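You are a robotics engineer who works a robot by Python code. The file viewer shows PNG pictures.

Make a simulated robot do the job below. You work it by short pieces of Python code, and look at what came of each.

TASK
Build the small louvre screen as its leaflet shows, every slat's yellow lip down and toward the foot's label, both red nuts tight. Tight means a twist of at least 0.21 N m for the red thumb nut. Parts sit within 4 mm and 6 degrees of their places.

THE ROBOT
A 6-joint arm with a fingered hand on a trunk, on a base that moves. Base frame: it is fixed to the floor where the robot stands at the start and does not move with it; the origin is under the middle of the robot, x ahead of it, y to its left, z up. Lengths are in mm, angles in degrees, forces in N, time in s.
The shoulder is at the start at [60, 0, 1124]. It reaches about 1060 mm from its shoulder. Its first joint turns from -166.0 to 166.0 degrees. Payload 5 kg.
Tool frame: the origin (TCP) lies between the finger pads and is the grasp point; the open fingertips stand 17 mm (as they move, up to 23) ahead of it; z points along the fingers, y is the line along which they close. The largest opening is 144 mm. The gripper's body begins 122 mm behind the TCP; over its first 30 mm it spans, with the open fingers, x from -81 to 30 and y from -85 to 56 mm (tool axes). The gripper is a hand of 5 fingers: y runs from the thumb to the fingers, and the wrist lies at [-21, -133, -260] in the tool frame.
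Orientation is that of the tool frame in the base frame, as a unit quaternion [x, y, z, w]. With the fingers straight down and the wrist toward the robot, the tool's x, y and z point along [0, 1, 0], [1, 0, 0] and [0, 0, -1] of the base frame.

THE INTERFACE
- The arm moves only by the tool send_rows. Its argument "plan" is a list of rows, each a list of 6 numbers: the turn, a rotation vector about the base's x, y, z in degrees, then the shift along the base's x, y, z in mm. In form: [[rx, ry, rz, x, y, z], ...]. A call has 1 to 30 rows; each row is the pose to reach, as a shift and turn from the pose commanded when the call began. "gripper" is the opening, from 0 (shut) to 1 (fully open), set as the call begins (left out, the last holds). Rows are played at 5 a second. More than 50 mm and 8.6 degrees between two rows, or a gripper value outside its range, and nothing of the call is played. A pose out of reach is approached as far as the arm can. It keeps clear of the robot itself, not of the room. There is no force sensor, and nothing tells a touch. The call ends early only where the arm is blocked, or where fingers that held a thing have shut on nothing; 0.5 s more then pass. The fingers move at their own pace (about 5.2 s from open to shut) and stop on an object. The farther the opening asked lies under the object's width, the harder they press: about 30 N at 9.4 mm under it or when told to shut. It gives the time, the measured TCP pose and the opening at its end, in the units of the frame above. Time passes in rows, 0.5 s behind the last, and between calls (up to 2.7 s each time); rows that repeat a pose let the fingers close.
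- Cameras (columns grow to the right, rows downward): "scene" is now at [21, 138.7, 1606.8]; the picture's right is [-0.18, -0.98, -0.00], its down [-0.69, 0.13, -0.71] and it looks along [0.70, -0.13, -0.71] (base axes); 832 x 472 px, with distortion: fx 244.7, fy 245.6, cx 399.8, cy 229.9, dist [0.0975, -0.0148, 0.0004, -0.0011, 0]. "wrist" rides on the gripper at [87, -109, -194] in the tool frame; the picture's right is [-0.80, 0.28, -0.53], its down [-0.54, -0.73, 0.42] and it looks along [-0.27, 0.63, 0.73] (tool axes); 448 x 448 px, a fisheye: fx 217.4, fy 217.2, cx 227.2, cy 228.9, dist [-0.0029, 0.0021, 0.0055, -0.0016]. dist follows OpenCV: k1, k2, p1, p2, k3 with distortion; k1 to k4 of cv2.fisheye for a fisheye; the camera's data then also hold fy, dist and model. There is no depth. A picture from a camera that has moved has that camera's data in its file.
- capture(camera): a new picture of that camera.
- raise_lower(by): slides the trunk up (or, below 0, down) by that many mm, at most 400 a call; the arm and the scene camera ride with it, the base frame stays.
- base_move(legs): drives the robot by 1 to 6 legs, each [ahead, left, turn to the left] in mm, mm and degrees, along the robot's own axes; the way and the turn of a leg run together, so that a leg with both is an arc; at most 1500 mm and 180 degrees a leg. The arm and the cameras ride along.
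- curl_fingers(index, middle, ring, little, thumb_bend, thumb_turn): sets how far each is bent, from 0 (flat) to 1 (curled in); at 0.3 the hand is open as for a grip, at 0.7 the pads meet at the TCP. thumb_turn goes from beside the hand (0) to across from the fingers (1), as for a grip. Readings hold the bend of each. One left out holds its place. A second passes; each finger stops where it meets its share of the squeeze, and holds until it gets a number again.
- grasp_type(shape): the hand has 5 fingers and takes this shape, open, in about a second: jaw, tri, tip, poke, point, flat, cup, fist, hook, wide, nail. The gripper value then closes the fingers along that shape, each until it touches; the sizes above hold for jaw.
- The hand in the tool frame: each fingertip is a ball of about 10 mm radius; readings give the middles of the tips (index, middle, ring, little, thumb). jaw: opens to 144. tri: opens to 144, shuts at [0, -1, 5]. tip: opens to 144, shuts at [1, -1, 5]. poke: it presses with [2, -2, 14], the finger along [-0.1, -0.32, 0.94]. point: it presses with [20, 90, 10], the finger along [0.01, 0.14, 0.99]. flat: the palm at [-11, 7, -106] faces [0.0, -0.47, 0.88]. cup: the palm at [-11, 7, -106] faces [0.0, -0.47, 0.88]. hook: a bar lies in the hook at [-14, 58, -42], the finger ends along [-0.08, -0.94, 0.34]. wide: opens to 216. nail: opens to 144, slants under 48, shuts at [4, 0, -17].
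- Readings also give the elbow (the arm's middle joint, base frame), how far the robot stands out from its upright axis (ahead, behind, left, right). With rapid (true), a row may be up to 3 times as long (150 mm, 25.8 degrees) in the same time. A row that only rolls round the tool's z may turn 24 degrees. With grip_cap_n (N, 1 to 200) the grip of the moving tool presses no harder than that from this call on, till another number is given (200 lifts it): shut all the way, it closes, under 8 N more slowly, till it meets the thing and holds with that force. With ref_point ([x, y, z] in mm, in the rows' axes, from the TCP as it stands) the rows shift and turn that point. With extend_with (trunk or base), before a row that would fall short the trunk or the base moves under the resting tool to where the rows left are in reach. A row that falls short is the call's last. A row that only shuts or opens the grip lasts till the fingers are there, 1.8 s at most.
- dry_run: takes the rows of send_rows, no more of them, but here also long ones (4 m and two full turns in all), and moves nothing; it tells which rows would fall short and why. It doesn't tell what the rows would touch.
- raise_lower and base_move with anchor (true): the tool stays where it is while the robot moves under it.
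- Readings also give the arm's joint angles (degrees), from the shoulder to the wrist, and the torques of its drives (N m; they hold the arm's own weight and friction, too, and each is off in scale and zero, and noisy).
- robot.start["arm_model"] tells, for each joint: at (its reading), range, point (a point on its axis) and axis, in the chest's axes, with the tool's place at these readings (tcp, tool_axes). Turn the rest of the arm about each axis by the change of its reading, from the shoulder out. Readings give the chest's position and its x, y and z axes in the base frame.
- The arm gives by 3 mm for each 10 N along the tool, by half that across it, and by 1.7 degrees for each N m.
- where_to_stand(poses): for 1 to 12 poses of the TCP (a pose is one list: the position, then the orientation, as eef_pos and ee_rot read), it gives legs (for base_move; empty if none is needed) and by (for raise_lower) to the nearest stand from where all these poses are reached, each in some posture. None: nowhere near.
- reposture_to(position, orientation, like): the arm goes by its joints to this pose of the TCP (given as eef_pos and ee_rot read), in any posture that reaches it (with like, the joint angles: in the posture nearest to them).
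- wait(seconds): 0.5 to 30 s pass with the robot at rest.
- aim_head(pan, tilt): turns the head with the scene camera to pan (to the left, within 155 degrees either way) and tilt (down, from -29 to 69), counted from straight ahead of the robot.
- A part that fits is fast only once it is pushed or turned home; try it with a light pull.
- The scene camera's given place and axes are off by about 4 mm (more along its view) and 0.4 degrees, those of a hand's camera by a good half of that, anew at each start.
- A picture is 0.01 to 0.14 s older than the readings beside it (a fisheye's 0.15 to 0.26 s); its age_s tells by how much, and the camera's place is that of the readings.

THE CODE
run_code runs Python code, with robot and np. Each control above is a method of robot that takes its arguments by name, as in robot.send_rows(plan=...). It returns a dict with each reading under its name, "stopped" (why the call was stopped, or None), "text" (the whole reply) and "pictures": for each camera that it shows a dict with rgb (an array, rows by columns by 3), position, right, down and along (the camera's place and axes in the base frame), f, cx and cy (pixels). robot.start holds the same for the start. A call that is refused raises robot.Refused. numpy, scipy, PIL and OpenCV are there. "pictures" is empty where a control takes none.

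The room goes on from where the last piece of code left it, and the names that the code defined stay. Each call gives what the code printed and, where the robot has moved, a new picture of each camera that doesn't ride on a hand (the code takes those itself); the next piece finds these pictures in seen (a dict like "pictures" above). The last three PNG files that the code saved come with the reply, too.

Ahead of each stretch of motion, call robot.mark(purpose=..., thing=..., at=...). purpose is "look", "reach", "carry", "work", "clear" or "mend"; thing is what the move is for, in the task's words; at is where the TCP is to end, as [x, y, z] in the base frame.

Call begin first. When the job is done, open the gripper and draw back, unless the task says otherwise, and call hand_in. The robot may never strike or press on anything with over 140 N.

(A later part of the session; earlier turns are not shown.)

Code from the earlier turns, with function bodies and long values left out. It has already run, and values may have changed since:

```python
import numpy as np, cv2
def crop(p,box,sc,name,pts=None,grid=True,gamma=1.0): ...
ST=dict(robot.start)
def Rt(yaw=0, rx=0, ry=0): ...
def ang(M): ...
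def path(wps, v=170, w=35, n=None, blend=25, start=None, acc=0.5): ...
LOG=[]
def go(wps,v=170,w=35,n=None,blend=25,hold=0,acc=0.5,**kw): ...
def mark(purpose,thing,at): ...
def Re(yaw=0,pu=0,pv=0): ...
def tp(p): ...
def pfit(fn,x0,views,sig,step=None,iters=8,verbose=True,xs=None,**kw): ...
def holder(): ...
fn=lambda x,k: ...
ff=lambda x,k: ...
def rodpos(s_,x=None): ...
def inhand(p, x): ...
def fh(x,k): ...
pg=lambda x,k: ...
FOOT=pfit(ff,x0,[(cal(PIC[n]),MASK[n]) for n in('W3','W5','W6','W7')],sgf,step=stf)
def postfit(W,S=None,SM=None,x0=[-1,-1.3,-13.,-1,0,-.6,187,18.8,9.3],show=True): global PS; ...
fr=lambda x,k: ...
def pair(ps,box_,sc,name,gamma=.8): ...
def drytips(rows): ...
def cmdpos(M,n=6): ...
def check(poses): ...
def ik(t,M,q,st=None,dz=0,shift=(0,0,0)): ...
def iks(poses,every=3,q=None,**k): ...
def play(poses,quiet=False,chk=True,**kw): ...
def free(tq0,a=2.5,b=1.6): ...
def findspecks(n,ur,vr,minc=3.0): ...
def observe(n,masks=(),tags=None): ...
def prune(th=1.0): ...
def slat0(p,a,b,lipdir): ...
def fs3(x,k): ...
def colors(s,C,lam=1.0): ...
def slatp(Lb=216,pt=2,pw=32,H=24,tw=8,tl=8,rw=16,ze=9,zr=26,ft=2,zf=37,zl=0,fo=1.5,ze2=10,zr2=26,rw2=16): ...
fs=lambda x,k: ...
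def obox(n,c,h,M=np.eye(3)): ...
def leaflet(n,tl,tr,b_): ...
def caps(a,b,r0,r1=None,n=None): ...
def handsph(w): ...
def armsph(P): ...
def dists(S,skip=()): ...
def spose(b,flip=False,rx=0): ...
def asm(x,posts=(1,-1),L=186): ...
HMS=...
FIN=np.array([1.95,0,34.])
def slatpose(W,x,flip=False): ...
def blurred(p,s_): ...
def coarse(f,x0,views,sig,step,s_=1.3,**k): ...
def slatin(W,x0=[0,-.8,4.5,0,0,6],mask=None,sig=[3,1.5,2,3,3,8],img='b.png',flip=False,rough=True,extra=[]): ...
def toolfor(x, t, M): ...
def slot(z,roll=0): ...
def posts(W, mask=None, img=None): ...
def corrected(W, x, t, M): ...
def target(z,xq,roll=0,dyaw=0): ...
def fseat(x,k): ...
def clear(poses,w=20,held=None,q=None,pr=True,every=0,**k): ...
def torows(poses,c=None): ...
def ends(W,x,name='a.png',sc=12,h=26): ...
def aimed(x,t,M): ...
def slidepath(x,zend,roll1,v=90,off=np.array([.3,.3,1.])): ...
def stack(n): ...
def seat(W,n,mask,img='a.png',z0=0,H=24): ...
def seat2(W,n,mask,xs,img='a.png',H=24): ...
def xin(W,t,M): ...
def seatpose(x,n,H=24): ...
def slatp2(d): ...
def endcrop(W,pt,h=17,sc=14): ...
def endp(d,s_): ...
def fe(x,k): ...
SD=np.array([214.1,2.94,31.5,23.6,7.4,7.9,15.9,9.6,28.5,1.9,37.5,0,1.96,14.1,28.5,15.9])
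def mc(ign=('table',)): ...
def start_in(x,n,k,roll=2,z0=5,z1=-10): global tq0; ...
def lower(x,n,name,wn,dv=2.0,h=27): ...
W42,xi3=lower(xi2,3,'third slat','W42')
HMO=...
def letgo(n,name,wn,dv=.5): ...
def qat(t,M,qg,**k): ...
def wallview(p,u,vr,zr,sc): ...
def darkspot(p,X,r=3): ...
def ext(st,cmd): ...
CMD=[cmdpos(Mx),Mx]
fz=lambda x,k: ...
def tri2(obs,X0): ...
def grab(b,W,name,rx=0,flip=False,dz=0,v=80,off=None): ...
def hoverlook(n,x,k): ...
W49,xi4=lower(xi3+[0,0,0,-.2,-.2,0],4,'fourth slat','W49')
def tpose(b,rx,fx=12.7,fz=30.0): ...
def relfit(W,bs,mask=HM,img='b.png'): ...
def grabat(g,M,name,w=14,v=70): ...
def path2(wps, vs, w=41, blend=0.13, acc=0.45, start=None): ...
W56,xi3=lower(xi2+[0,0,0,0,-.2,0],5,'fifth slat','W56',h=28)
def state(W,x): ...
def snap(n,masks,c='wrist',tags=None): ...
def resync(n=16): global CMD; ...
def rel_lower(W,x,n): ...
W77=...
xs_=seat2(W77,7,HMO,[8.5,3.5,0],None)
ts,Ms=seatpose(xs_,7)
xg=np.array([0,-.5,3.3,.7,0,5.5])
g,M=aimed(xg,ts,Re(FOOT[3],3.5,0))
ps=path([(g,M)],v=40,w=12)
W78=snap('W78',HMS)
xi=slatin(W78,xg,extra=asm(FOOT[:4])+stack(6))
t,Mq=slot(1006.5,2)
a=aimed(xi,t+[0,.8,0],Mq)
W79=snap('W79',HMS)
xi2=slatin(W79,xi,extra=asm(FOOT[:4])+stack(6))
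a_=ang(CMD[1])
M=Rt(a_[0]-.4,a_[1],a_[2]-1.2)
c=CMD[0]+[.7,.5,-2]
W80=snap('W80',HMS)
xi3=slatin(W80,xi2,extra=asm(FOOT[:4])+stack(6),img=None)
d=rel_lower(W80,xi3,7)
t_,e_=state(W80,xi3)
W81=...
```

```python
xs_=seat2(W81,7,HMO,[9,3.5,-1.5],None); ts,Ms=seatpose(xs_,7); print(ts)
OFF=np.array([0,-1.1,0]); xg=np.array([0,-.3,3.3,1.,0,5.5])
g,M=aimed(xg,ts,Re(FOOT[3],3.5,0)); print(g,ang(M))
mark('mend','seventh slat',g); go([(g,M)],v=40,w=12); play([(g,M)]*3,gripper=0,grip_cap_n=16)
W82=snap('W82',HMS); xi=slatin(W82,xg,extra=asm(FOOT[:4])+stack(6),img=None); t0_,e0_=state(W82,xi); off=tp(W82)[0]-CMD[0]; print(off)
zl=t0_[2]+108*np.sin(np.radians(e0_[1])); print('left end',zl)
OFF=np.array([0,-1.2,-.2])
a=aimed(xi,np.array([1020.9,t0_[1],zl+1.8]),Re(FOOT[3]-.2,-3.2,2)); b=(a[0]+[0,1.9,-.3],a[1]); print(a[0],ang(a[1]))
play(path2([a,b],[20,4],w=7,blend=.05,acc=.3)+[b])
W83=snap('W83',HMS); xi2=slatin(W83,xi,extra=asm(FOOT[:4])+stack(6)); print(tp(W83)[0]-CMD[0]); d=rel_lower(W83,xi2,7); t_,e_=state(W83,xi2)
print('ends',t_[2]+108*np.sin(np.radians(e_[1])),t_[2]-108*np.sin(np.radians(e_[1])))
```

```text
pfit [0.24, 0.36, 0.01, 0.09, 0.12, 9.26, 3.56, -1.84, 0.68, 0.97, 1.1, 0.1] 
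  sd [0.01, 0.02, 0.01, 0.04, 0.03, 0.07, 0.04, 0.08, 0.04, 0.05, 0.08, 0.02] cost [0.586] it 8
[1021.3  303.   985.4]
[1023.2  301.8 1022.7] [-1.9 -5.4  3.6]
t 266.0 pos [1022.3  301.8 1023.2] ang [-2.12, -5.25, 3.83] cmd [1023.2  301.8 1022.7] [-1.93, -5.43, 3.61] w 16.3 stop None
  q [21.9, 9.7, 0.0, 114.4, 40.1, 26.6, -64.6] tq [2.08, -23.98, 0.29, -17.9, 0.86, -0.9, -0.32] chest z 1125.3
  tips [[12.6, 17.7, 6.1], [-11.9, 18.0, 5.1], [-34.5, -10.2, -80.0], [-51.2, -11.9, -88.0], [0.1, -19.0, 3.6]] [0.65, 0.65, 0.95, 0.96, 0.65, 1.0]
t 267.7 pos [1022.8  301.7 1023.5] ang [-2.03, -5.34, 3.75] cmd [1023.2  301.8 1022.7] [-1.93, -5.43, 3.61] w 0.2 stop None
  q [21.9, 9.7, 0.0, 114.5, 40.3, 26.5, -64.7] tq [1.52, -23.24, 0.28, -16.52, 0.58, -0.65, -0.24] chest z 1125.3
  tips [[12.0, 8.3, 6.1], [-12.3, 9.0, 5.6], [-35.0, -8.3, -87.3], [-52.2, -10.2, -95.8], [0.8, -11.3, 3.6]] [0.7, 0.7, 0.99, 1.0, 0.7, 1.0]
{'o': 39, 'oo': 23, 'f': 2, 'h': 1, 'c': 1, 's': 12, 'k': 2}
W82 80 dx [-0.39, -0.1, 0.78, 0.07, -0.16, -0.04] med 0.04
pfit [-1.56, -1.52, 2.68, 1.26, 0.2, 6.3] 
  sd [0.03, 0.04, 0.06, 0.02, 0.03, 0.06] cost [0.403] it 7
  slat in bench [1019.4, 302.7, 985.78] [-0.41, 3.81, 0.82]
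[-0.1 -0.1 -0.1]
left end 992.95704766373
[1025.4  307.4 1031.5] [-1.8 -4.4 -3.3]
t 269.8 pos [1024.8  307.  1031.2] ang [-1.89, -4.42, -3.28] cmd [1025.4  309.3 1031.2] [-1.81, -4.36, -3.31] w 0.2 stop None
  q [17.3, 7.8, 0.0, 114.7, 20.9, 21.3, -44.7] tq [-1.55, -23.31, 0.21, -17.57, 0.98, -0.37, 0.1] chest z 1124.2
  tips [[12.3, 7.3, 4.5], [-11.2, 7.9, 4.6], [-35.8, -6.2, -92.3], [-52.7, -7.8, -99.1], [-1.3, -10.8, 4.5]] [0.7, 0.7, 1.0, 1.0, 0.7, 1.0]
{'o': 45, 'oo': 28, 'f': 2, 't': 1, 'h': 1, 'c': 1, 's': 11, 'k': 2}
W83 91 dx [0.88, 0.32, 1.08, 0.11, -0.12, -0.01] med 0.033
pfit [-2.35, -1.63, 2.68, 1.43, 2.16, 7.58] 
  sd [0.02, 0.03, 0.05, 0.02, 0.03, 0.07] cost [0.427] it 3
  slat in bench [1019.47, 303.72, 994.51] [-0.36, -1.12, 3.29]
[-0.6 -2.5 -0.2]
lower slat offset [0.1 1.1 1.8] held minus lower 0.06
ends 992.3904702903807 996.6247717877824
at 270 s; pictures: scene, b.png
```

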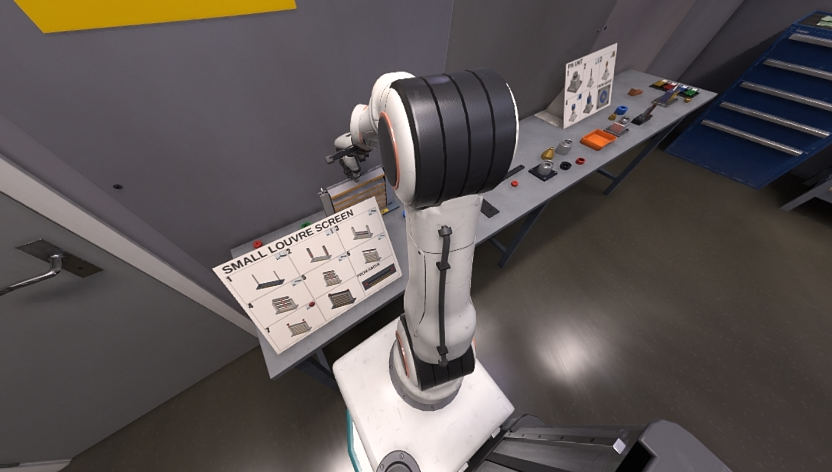

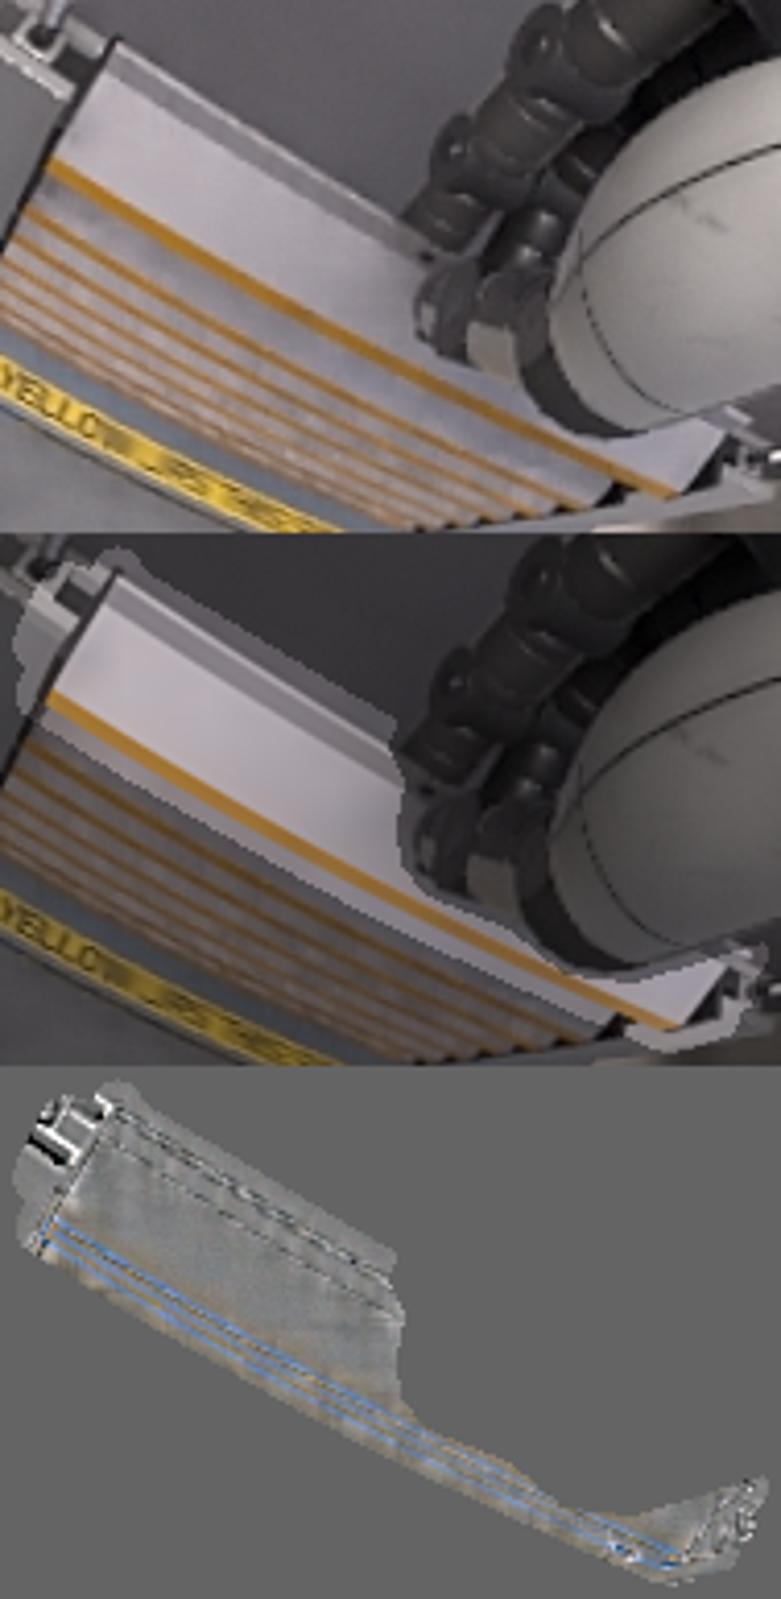

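```python
import inspect
print(SD,FIN)
W84=snap('W84',HMS)
crop(W84,(60,150,340,380),6,'a.png',gamma=.7)
```

```text
[214.1   2.9  31.5  23.6   7.4   7.9  15.9   9.6  28.5   1.9  37.5   0.    2.   14.1  28.5  15.9] [ 1.9  0.  34. ]
{'o': 46, 'oo': 28, 'f': 2, 'h': 1, 'c': 1, 's': 10, 'k': 2}
W84 90 dx [0.98, 0.22, 1.12, 0.1, -0.13, -0.0] med 0.033
at 270 s; pictures: a.png
```

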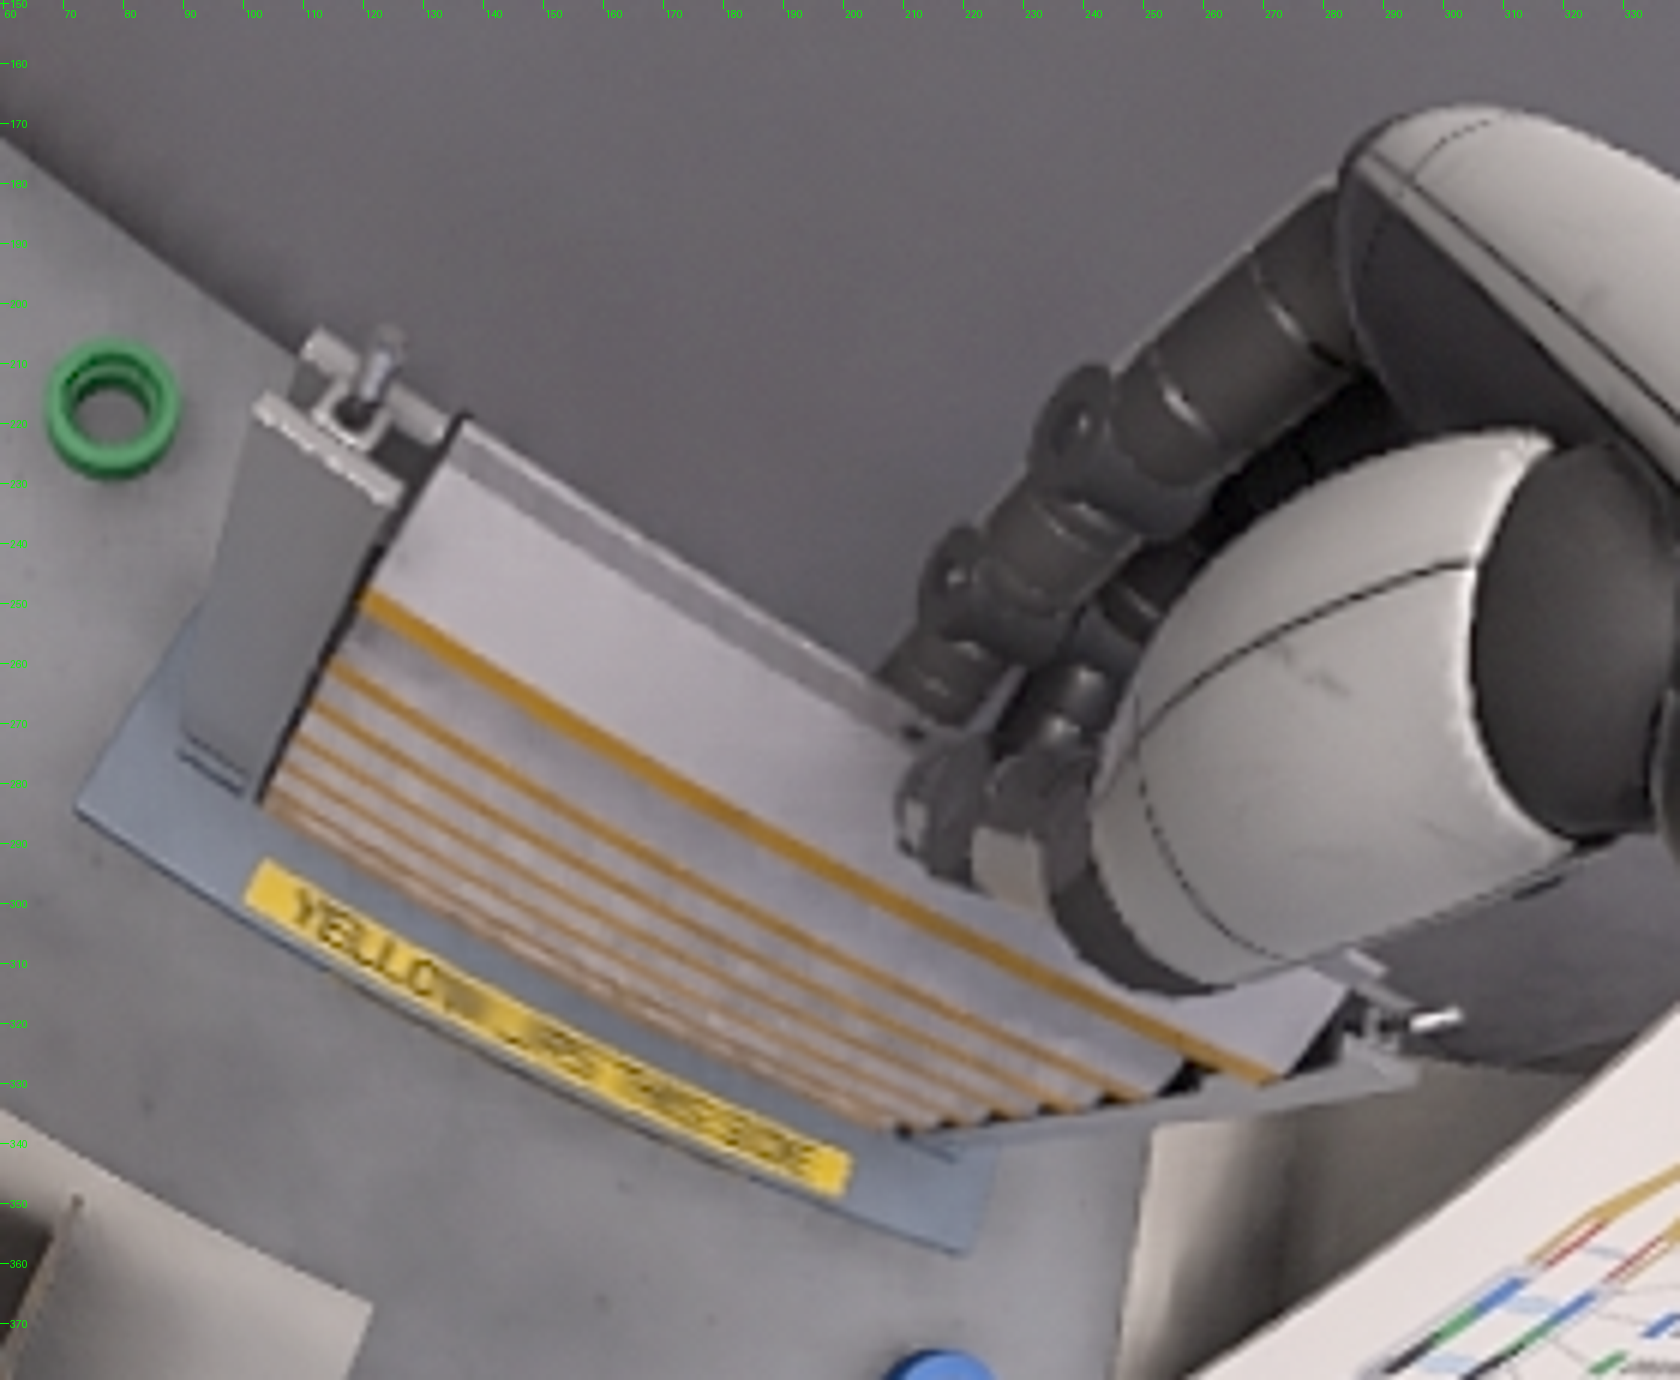

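```python
mark('mend','seventh slat',CMD[0]+[0,-2,-18])
c0=[CMD[0].copy(),CMD[1].copy()]
play([(c0[0]+[0,0,-z],c0[1]) for z in(1.5,3.3,5,5)])
print({k:np.round(v,2) for k,v in ST.items() if 'torq' in k})
W85=snap('W85',HMS)
xi3=slatin(W85,xi2,extra=asm(FOOT[:4])+stack(6))
t_,e_=state(W85,xi3); print(xi3,'left',t_[2]+108.5*np.sin(np.radians(e_[1])),'right',t_[2]-108.5*np.sin(np.radians(e_[1])))
rel_lower(W85,xi3,7)
crop(W85,(60,150,340,380),6,'a.png',gamma=.7)
```

```text
t 270.7 pos [1024.6  307.5 1027.9] ang [-1.64, -4.41, -3.29] cmd [1025.4  309.3 1026.2] [-1.81, -4.36, -3.31] w 0.2 stop None
  q [17.3, 8.1, 0.0, 114.7, 21.4, 21.0, -45.1] tq [-1.31, -22.09, 0.29, -15.93, 1.06, -0.58, -0.07] chest z 1124.3
  tips [[12.3, 7.3, 4.5], [-13.0, 8.2, 5.4], [-34.4, -6.1, -91.6], [-52.0, -8.3, -99.7], [-1.3, -10.8, 4.5]] [0.7, 0.7, 1.0, 1.0, 0.7, 1.0]
{'joint torques': array([ -1.3, -22.1,   0.3, -15.9,   1.1,  -0.6,  -0.1])}
{'o': 46, 'oo': 28, 'f': 2, 't': 1, 'h': 1, 'c': 1, 's': 11, 'k': 2}
W85 92 dx [-0.24, -0.68, -0.22, 0.01, 0.11, -0.03] med 0.048
pfit [-2.87, -1.85, 2.62, 1.49, 3.17, 7.65] 
  sd [0.02, 0.04, 0.06, 0.02, 0.03, 0.07] cost [0.379] it 4
  slat in bench [1019.87, 304.04, 992.79] [-0.31, -0.23, 3.39]
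[-2.9 -1.8  2.6  1.5  3.2  7.7] left 992.3546926519618 right 993.221428274846
lower slat offset [0.3 1.  1.7] held minus lower 0.46
at 271 s; pictures: scene, b.png, a.png
```

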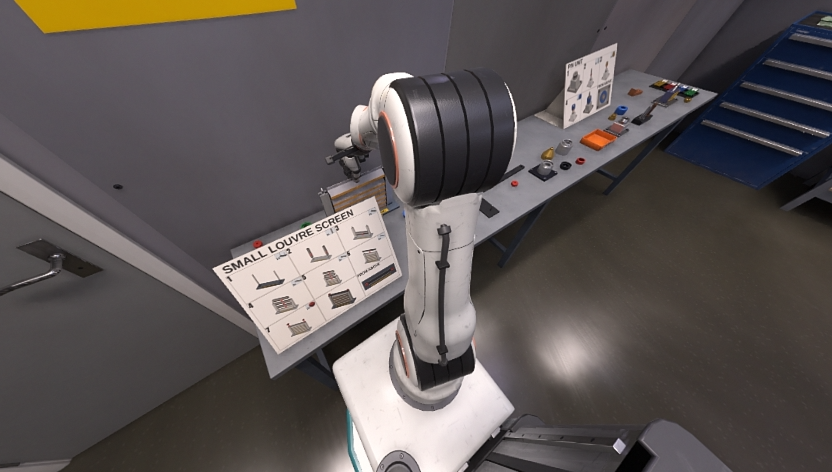

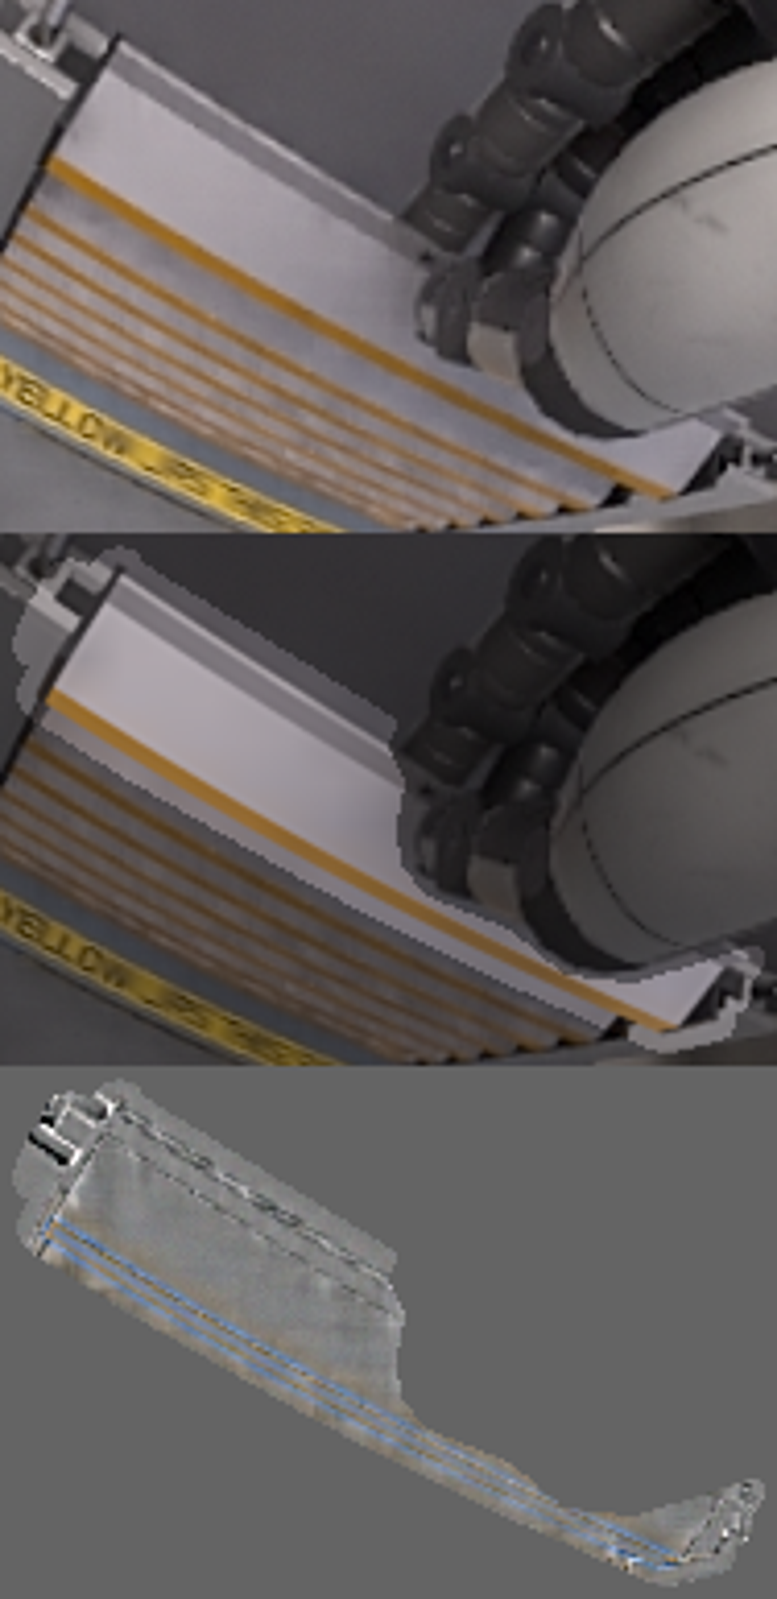

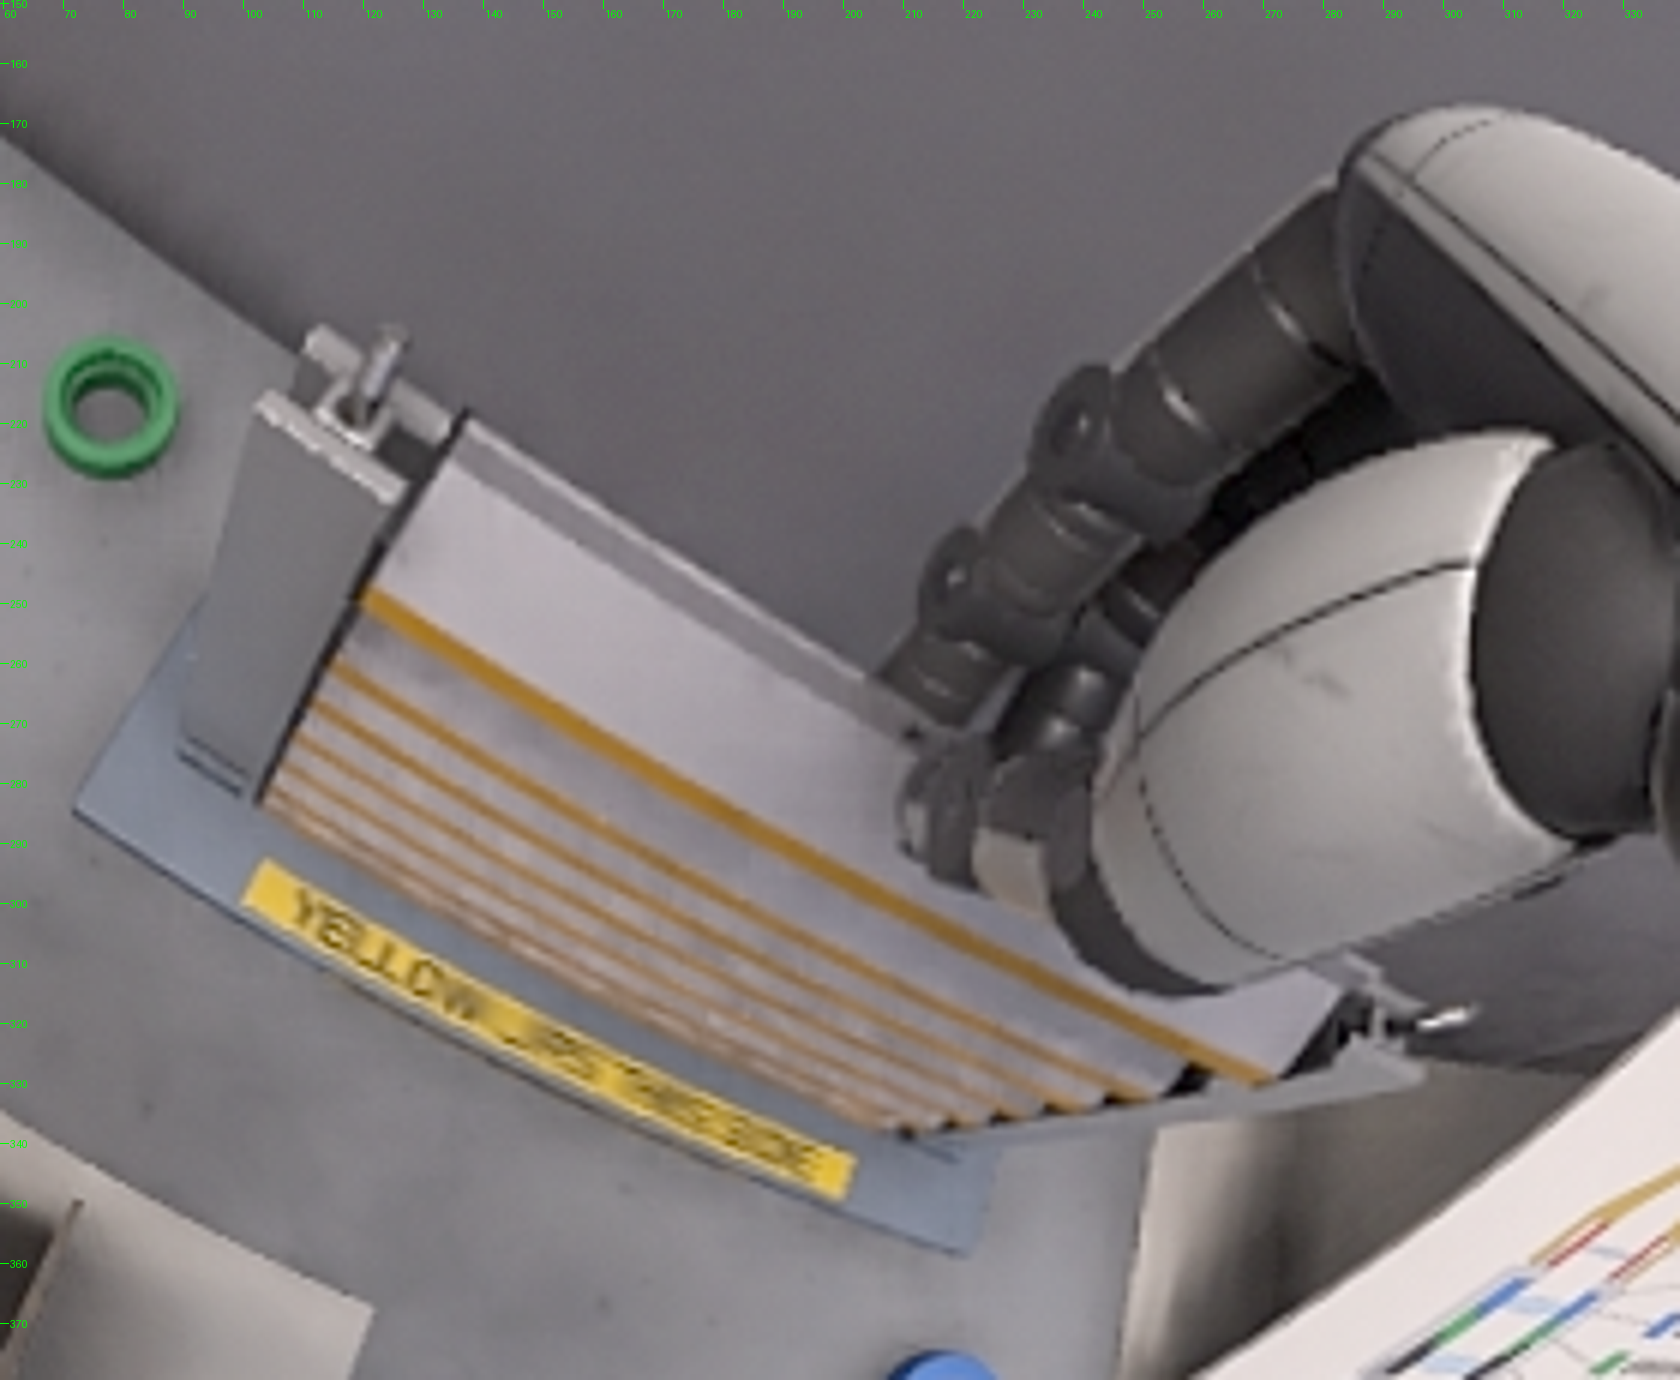

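```python
np.set_printoptions(precision=2,suppress=True,linewidth=200)
for s,c in LOG[-22:]:
    print(round(s.get('time',0),1) if 'time' in s else '',c[0].round(1),ang(c[1]).round(1),np.round(s['joint torques'],2))
print(ST.keys())
ends(W85,xi3,'a.png',sc=14)
```

```text
[1024.5  305.3 1024.5] [-2.1 -5.5 -9.3] [  0.44 -37.96   0.04 -18.97  -2.32  -1.62  -0.11]
 [1024.5  304.6 1024.5] [-2.1 -5.5 -9.3] [  1.64 -38.35  -0.05 -17.99  -2.58  -1.23  -0.18]
 [1000.  315. 1078.] [-6.  0. -2.] [  2.31 -36.38   0.42 -18.48  -2.17  -1.46  -0.3 ]
 [1012.8  621.7  880.9] [179.5  15.5  -0. ] [  1.79 -33.99   0.5  -14.56   0.06   1.1   -0.22]
 [1013.   621.7  856.9] [179.5  13.5   0. ] [  1.69 -35.19   0.53 -14.01   0.32   1.14  -0.22]
 [1013.   621.7  856.9] [179.5  13.5   0. ] [  2.1  -32.54  -0.04 -13.51  -0.01   0.76  -0.35]
 [1007.   621.7  884.9] [179.5  13.5   0. ] [  2.3  -34.46   0.31 -14.47   0.11   1.33  -0.3 ]
 [1023.8  303.4 1062.8] [-5.  -3.5 -2.8] [  1.79 -23.41   0.15 -19.36   0.35  -2.13  -0.27]
 [1024.2  304.8 1058.3] [-6.9 -4.  -3.2] [  2.04 -23.35   0.09 -19.26   0.1   -2.07  -0.26]
 [1024.2  303.9 1039.8] [-7.2 -4.  -3.2] [  1.94 -24.02   0.39 -19.52   0.21  -2.15  -0.24]
 [1024.2  305.  1039.8] [-7.2 -4.  -3.2] [  1.67 -23.91   0.56 -18.77  -0.01  -2.08  -0.11]
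 [1024.2  306.7 1040.6] [-7.2 -4.  -3.2] [  0.83 -23.01   0.6  -19.     0.45  -1.8   -0.07]
 [1024.2  306.7 1040.6] [-7.2 -4.  -3.2] [  1.92 -23.25   0.72 -18.03   0.05  -2.14  -0.26]
 [1023.3  301.1 1022.7] [-1.6 -5.4  3.6] [  2.02 -24.22   0.44 -17.66   0.94  -0.93  -0.27]
 [1023.3  301.1 1022.7] [-1.6 -5.4  3.6] [  1.92 -24.82   0.22 -18.27   0.82  -0.94  -0.26]
 [1023.2  304.6 1044.2] [-1.6 -6.4 -0.1] [  0.89 -24.05   0.33 -18.89   0.66  -1.12  -0.21]
 [1023.9  305.1 1042.2] [-2.  -6.4 -1.3] [  0.58 -23.71   0.24 -18.29   0.89  -0.85  -0.1 ]
 [1023.9  305.5 1042.2] [-2.  -6.4 -1.3] [  2.07 -23.03  -0.1  -18.34   0.54  -1.5   -0.26]
 [1023.2  301.8 1022.7] [-1.9 -5.4  3.6] [  2.08 -23.98   0.29 -17.9    0.86  -0.9   -0.32]
 [1023.2  301.8 1022.7] [-1.9 -5.4  3.6] [  1.52 -23.24   0.28 -16.52   0.58  -0.65  -0.24]
 [1025.4  309.3 1031.2] [-1.8 -4.4 -3.3] [ -1.55 -23.31   0.21 -17.57   0.98  -0.37   0.1 ]
 [1025.4  309.3 1026.2] [-1.8 -4.4 -3.3] [ -1.31 -22.09   0.29 -15.93   1.06  -0.58  -0.07]
dict_keys(['stopped', 'text', 'time_s', 'eef_pos', 'ee_rot', 'width', 'shape', 'bend', 'fingertips', 'joint angles', 'joint torques', 'elbow', 'trunk travel left (down, up)', 'robot x, y, heading', 'stands out', 'chest position', 'chest axes', 'head pan, tilt', 'pictures', 'arm_model', "joints allow a turn about the tool's z of", 'out of reach, approached as far as the arm can'])
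at 271 s; pictures: a.png
```

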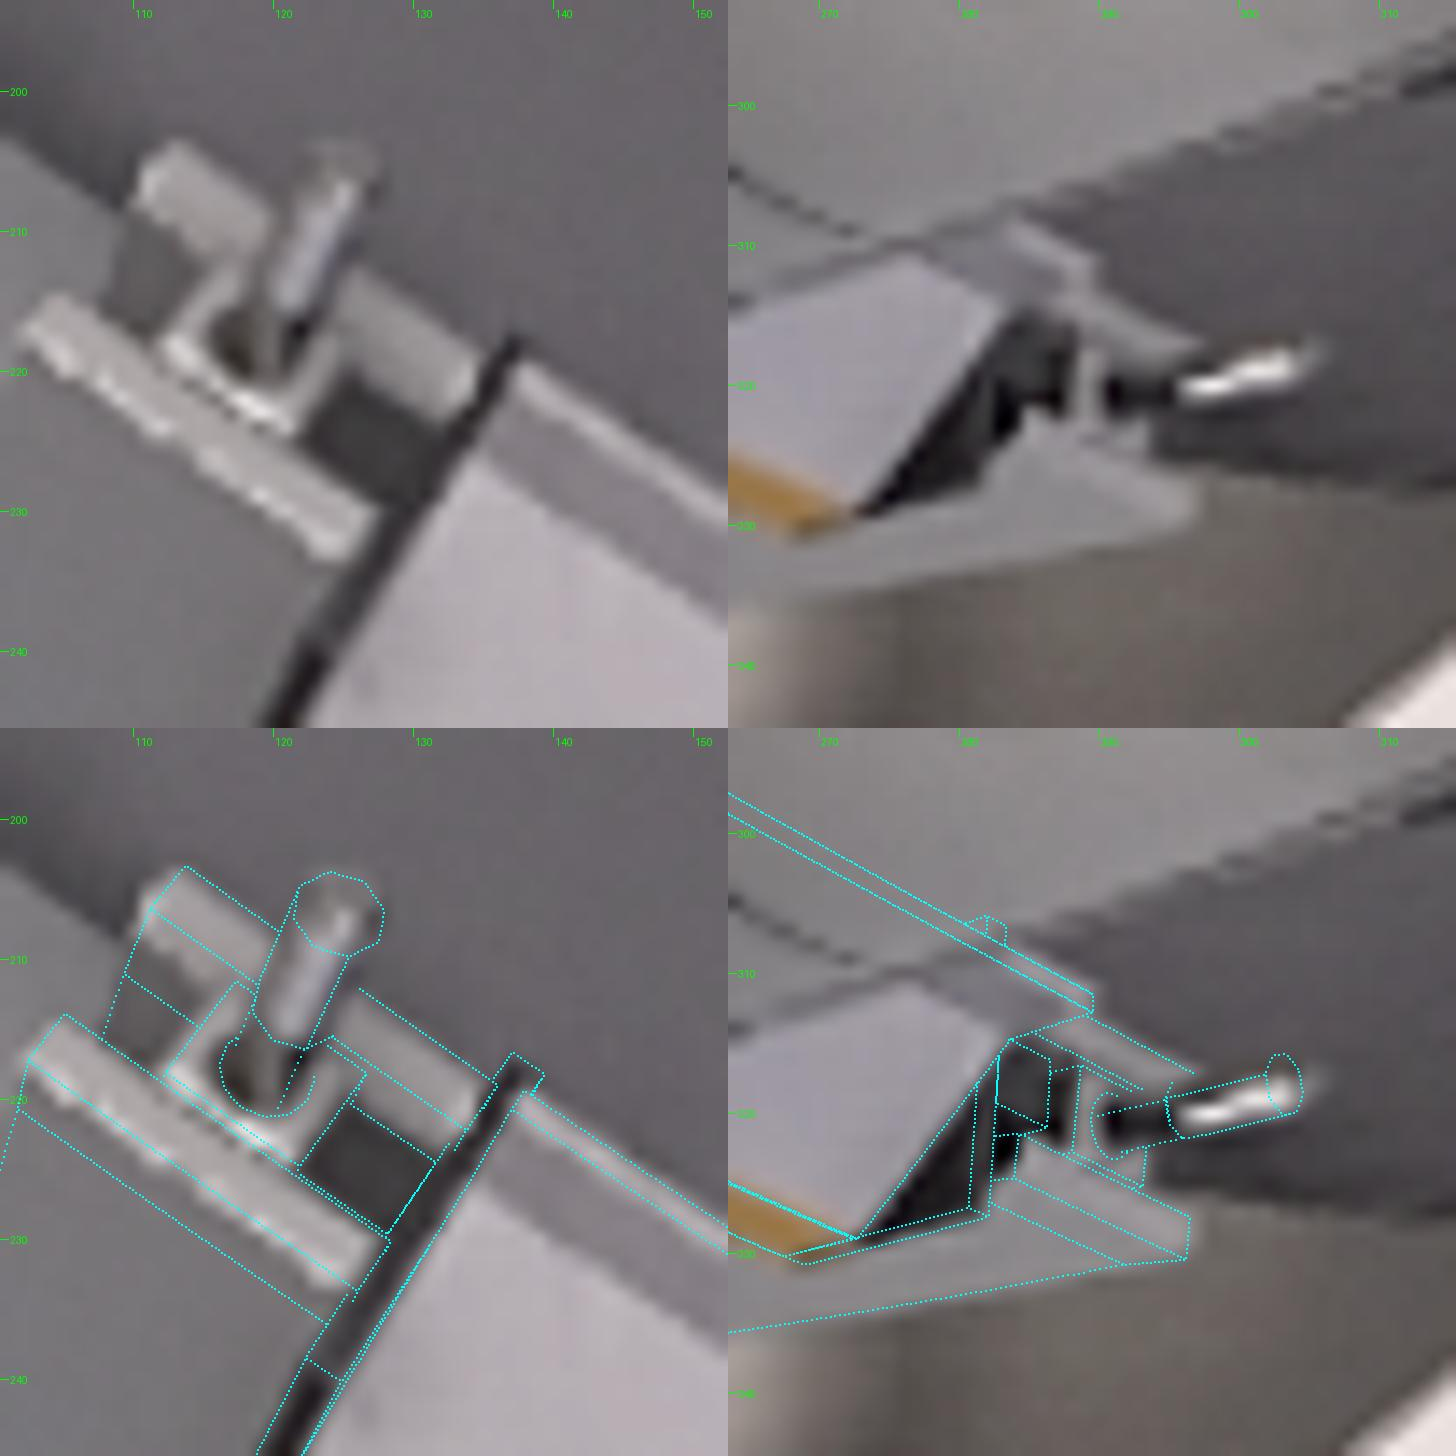

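```python
def rep(n,x):
    W=snap(n,HMS)
    x=slatin(W,x,extra=asm(FOOT[:4])+stack(6),img=None)
    t_,e_=state(W,x); print('left',round(t_[2]+108.5*np.sin(np.radians(e_[1])),1),'right',round(t_[2]-108.5*np.sin(np.radians(e_[1])),1))
    rel_lower(W,x,7); ends(W,x,'a.png',sc=12); return W,x
c0=[CMD[0].copy(),CMD[1].copy()]
play([(c0[0]+[0,-v,-z],c0[1]) for v,z in((0,1.5),(.6,3),(1.3,3),(2,3),(2,3))])
W86,xi4=rep('W86',xi3)
```

```text
t 271.8 pos [1025.22  305.66 1025.1 ] ang [-1.74, -4.23, -3.15] cmd [1025.44  307.32 1023.21] [-1.81, -4.36, -3.31] w 0.2 stop None
  q [17.4, 8.4, 0.0, 114.9, 22.7, 20.7, -46.3] tq [1.18, -22.12, 0.4, -16.85, 0.57, -1.14, -0.19] chest z 1124.2
  tips [[12.3, 7.3, 4.5], [-12.8, 7.6, 6.1], [-35.7, -6.7, -92.9], [-52.3, -7.7, -100.0], [-0.1, -11.6, 4.2]] [0.7, 0.7, 1.0, 1.0, 0.7, 1.0]
{'o': 45, 'oo': 25, 'f': 2, 'h': 1, 'c': 1, 's': 10, 'k': 2}
W86 86 dx [-0.65, -1.44, 0.38, 0.08, 0.03, -0.01] med 0.039
pfit [-2.56, -1.84, 2.64, 1.39, 2.44, 7.78] 
  sd [0.03, 0.04, 0.06, 0.02, 0.03, 0.07] cost [0.374] it 2
  slat in bench [1019.77, 303.64, 988.43] [-0.36, -0.87, 3.51]
left 986.8 right 990.1
lower slat offset [0.25 1.06 2.  ] held minus lower 0.01
at 272 s; pictures: scene, a.png
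```

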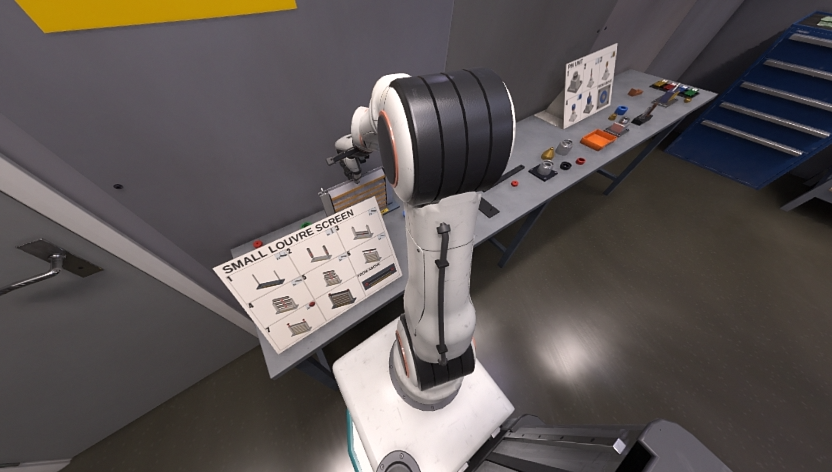

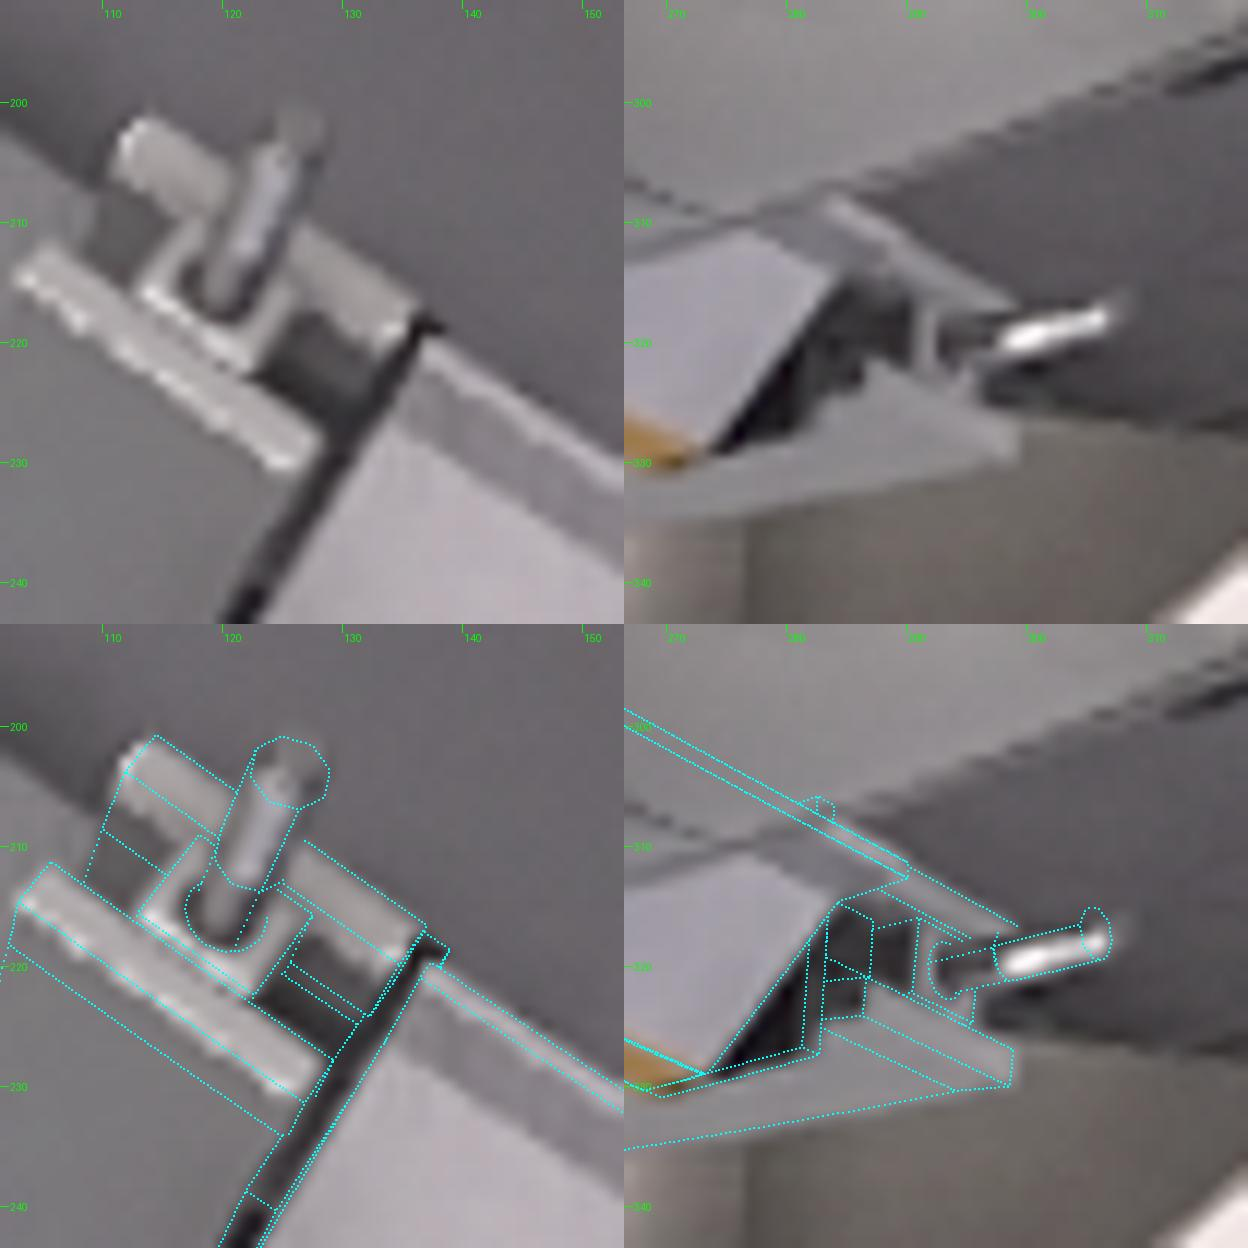

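```python
c0=[CMD[0].copy(),CMD[1].copy()]
go([(c0[0]+[0,-1,-11],Rt(-1.81,-4.36,-2.3))],v=14,acc=.3,hold=1)
W87,xi5=rep('W87',xi4)
crop(W87,(60,150,340,380),6,'b.png',gamma=.7)
```

```text
t 273.5 pos [1025.68  305.89 1015.3 ] ang [-1.78, -4.48, -2.05] cmd [1025.44  306.32 1012.21] [-1.81, -4.36, -2.3] w 0.2 stop None
  q [18.1, 9.4, 0.0, 115.2, 28.3, 20.2, -51.3] tq [1.03, -19.28, 0.59, -14.19, 0.35, -0.72, -0.18] chest z 1123.8
  tips [[12.3, 7.3, 4.5], [-12.8, 7.6, 6.1], [-35.7, -6.7, -92.9], [-52.3, -7.7, -100.0], [-0.1, -11.6, 4.2]] [0.7, 0.7, 1.0, 1.0, 0.7, 1.0]
{'o': 42, 'oo': 25, 'f': 2, 't': 1, 'h': 1, 'c': 1, 's': 11, 'k': 2}
W87 85 dx [-2.72, -0.53, 0.82, -0.01, 0.19, -0.24] med 0.039
pfit [-2.64, -2.31, 2.08, 1.47, 2.96, 6.63] 
  sd [0.03, 0.04, 0.07, 0.02, 0.04, 0.08] cost [0.342] it 6
  slat in bench [1020.16, 304.08, 979.77] [-0.25, 0.49, 2.21]
left 980.7 right 978.8
lower slat offset [0.64 1.42 2.03] held minus lower 0.09
at 274 s; pictures: scene, a.png, b.png
```

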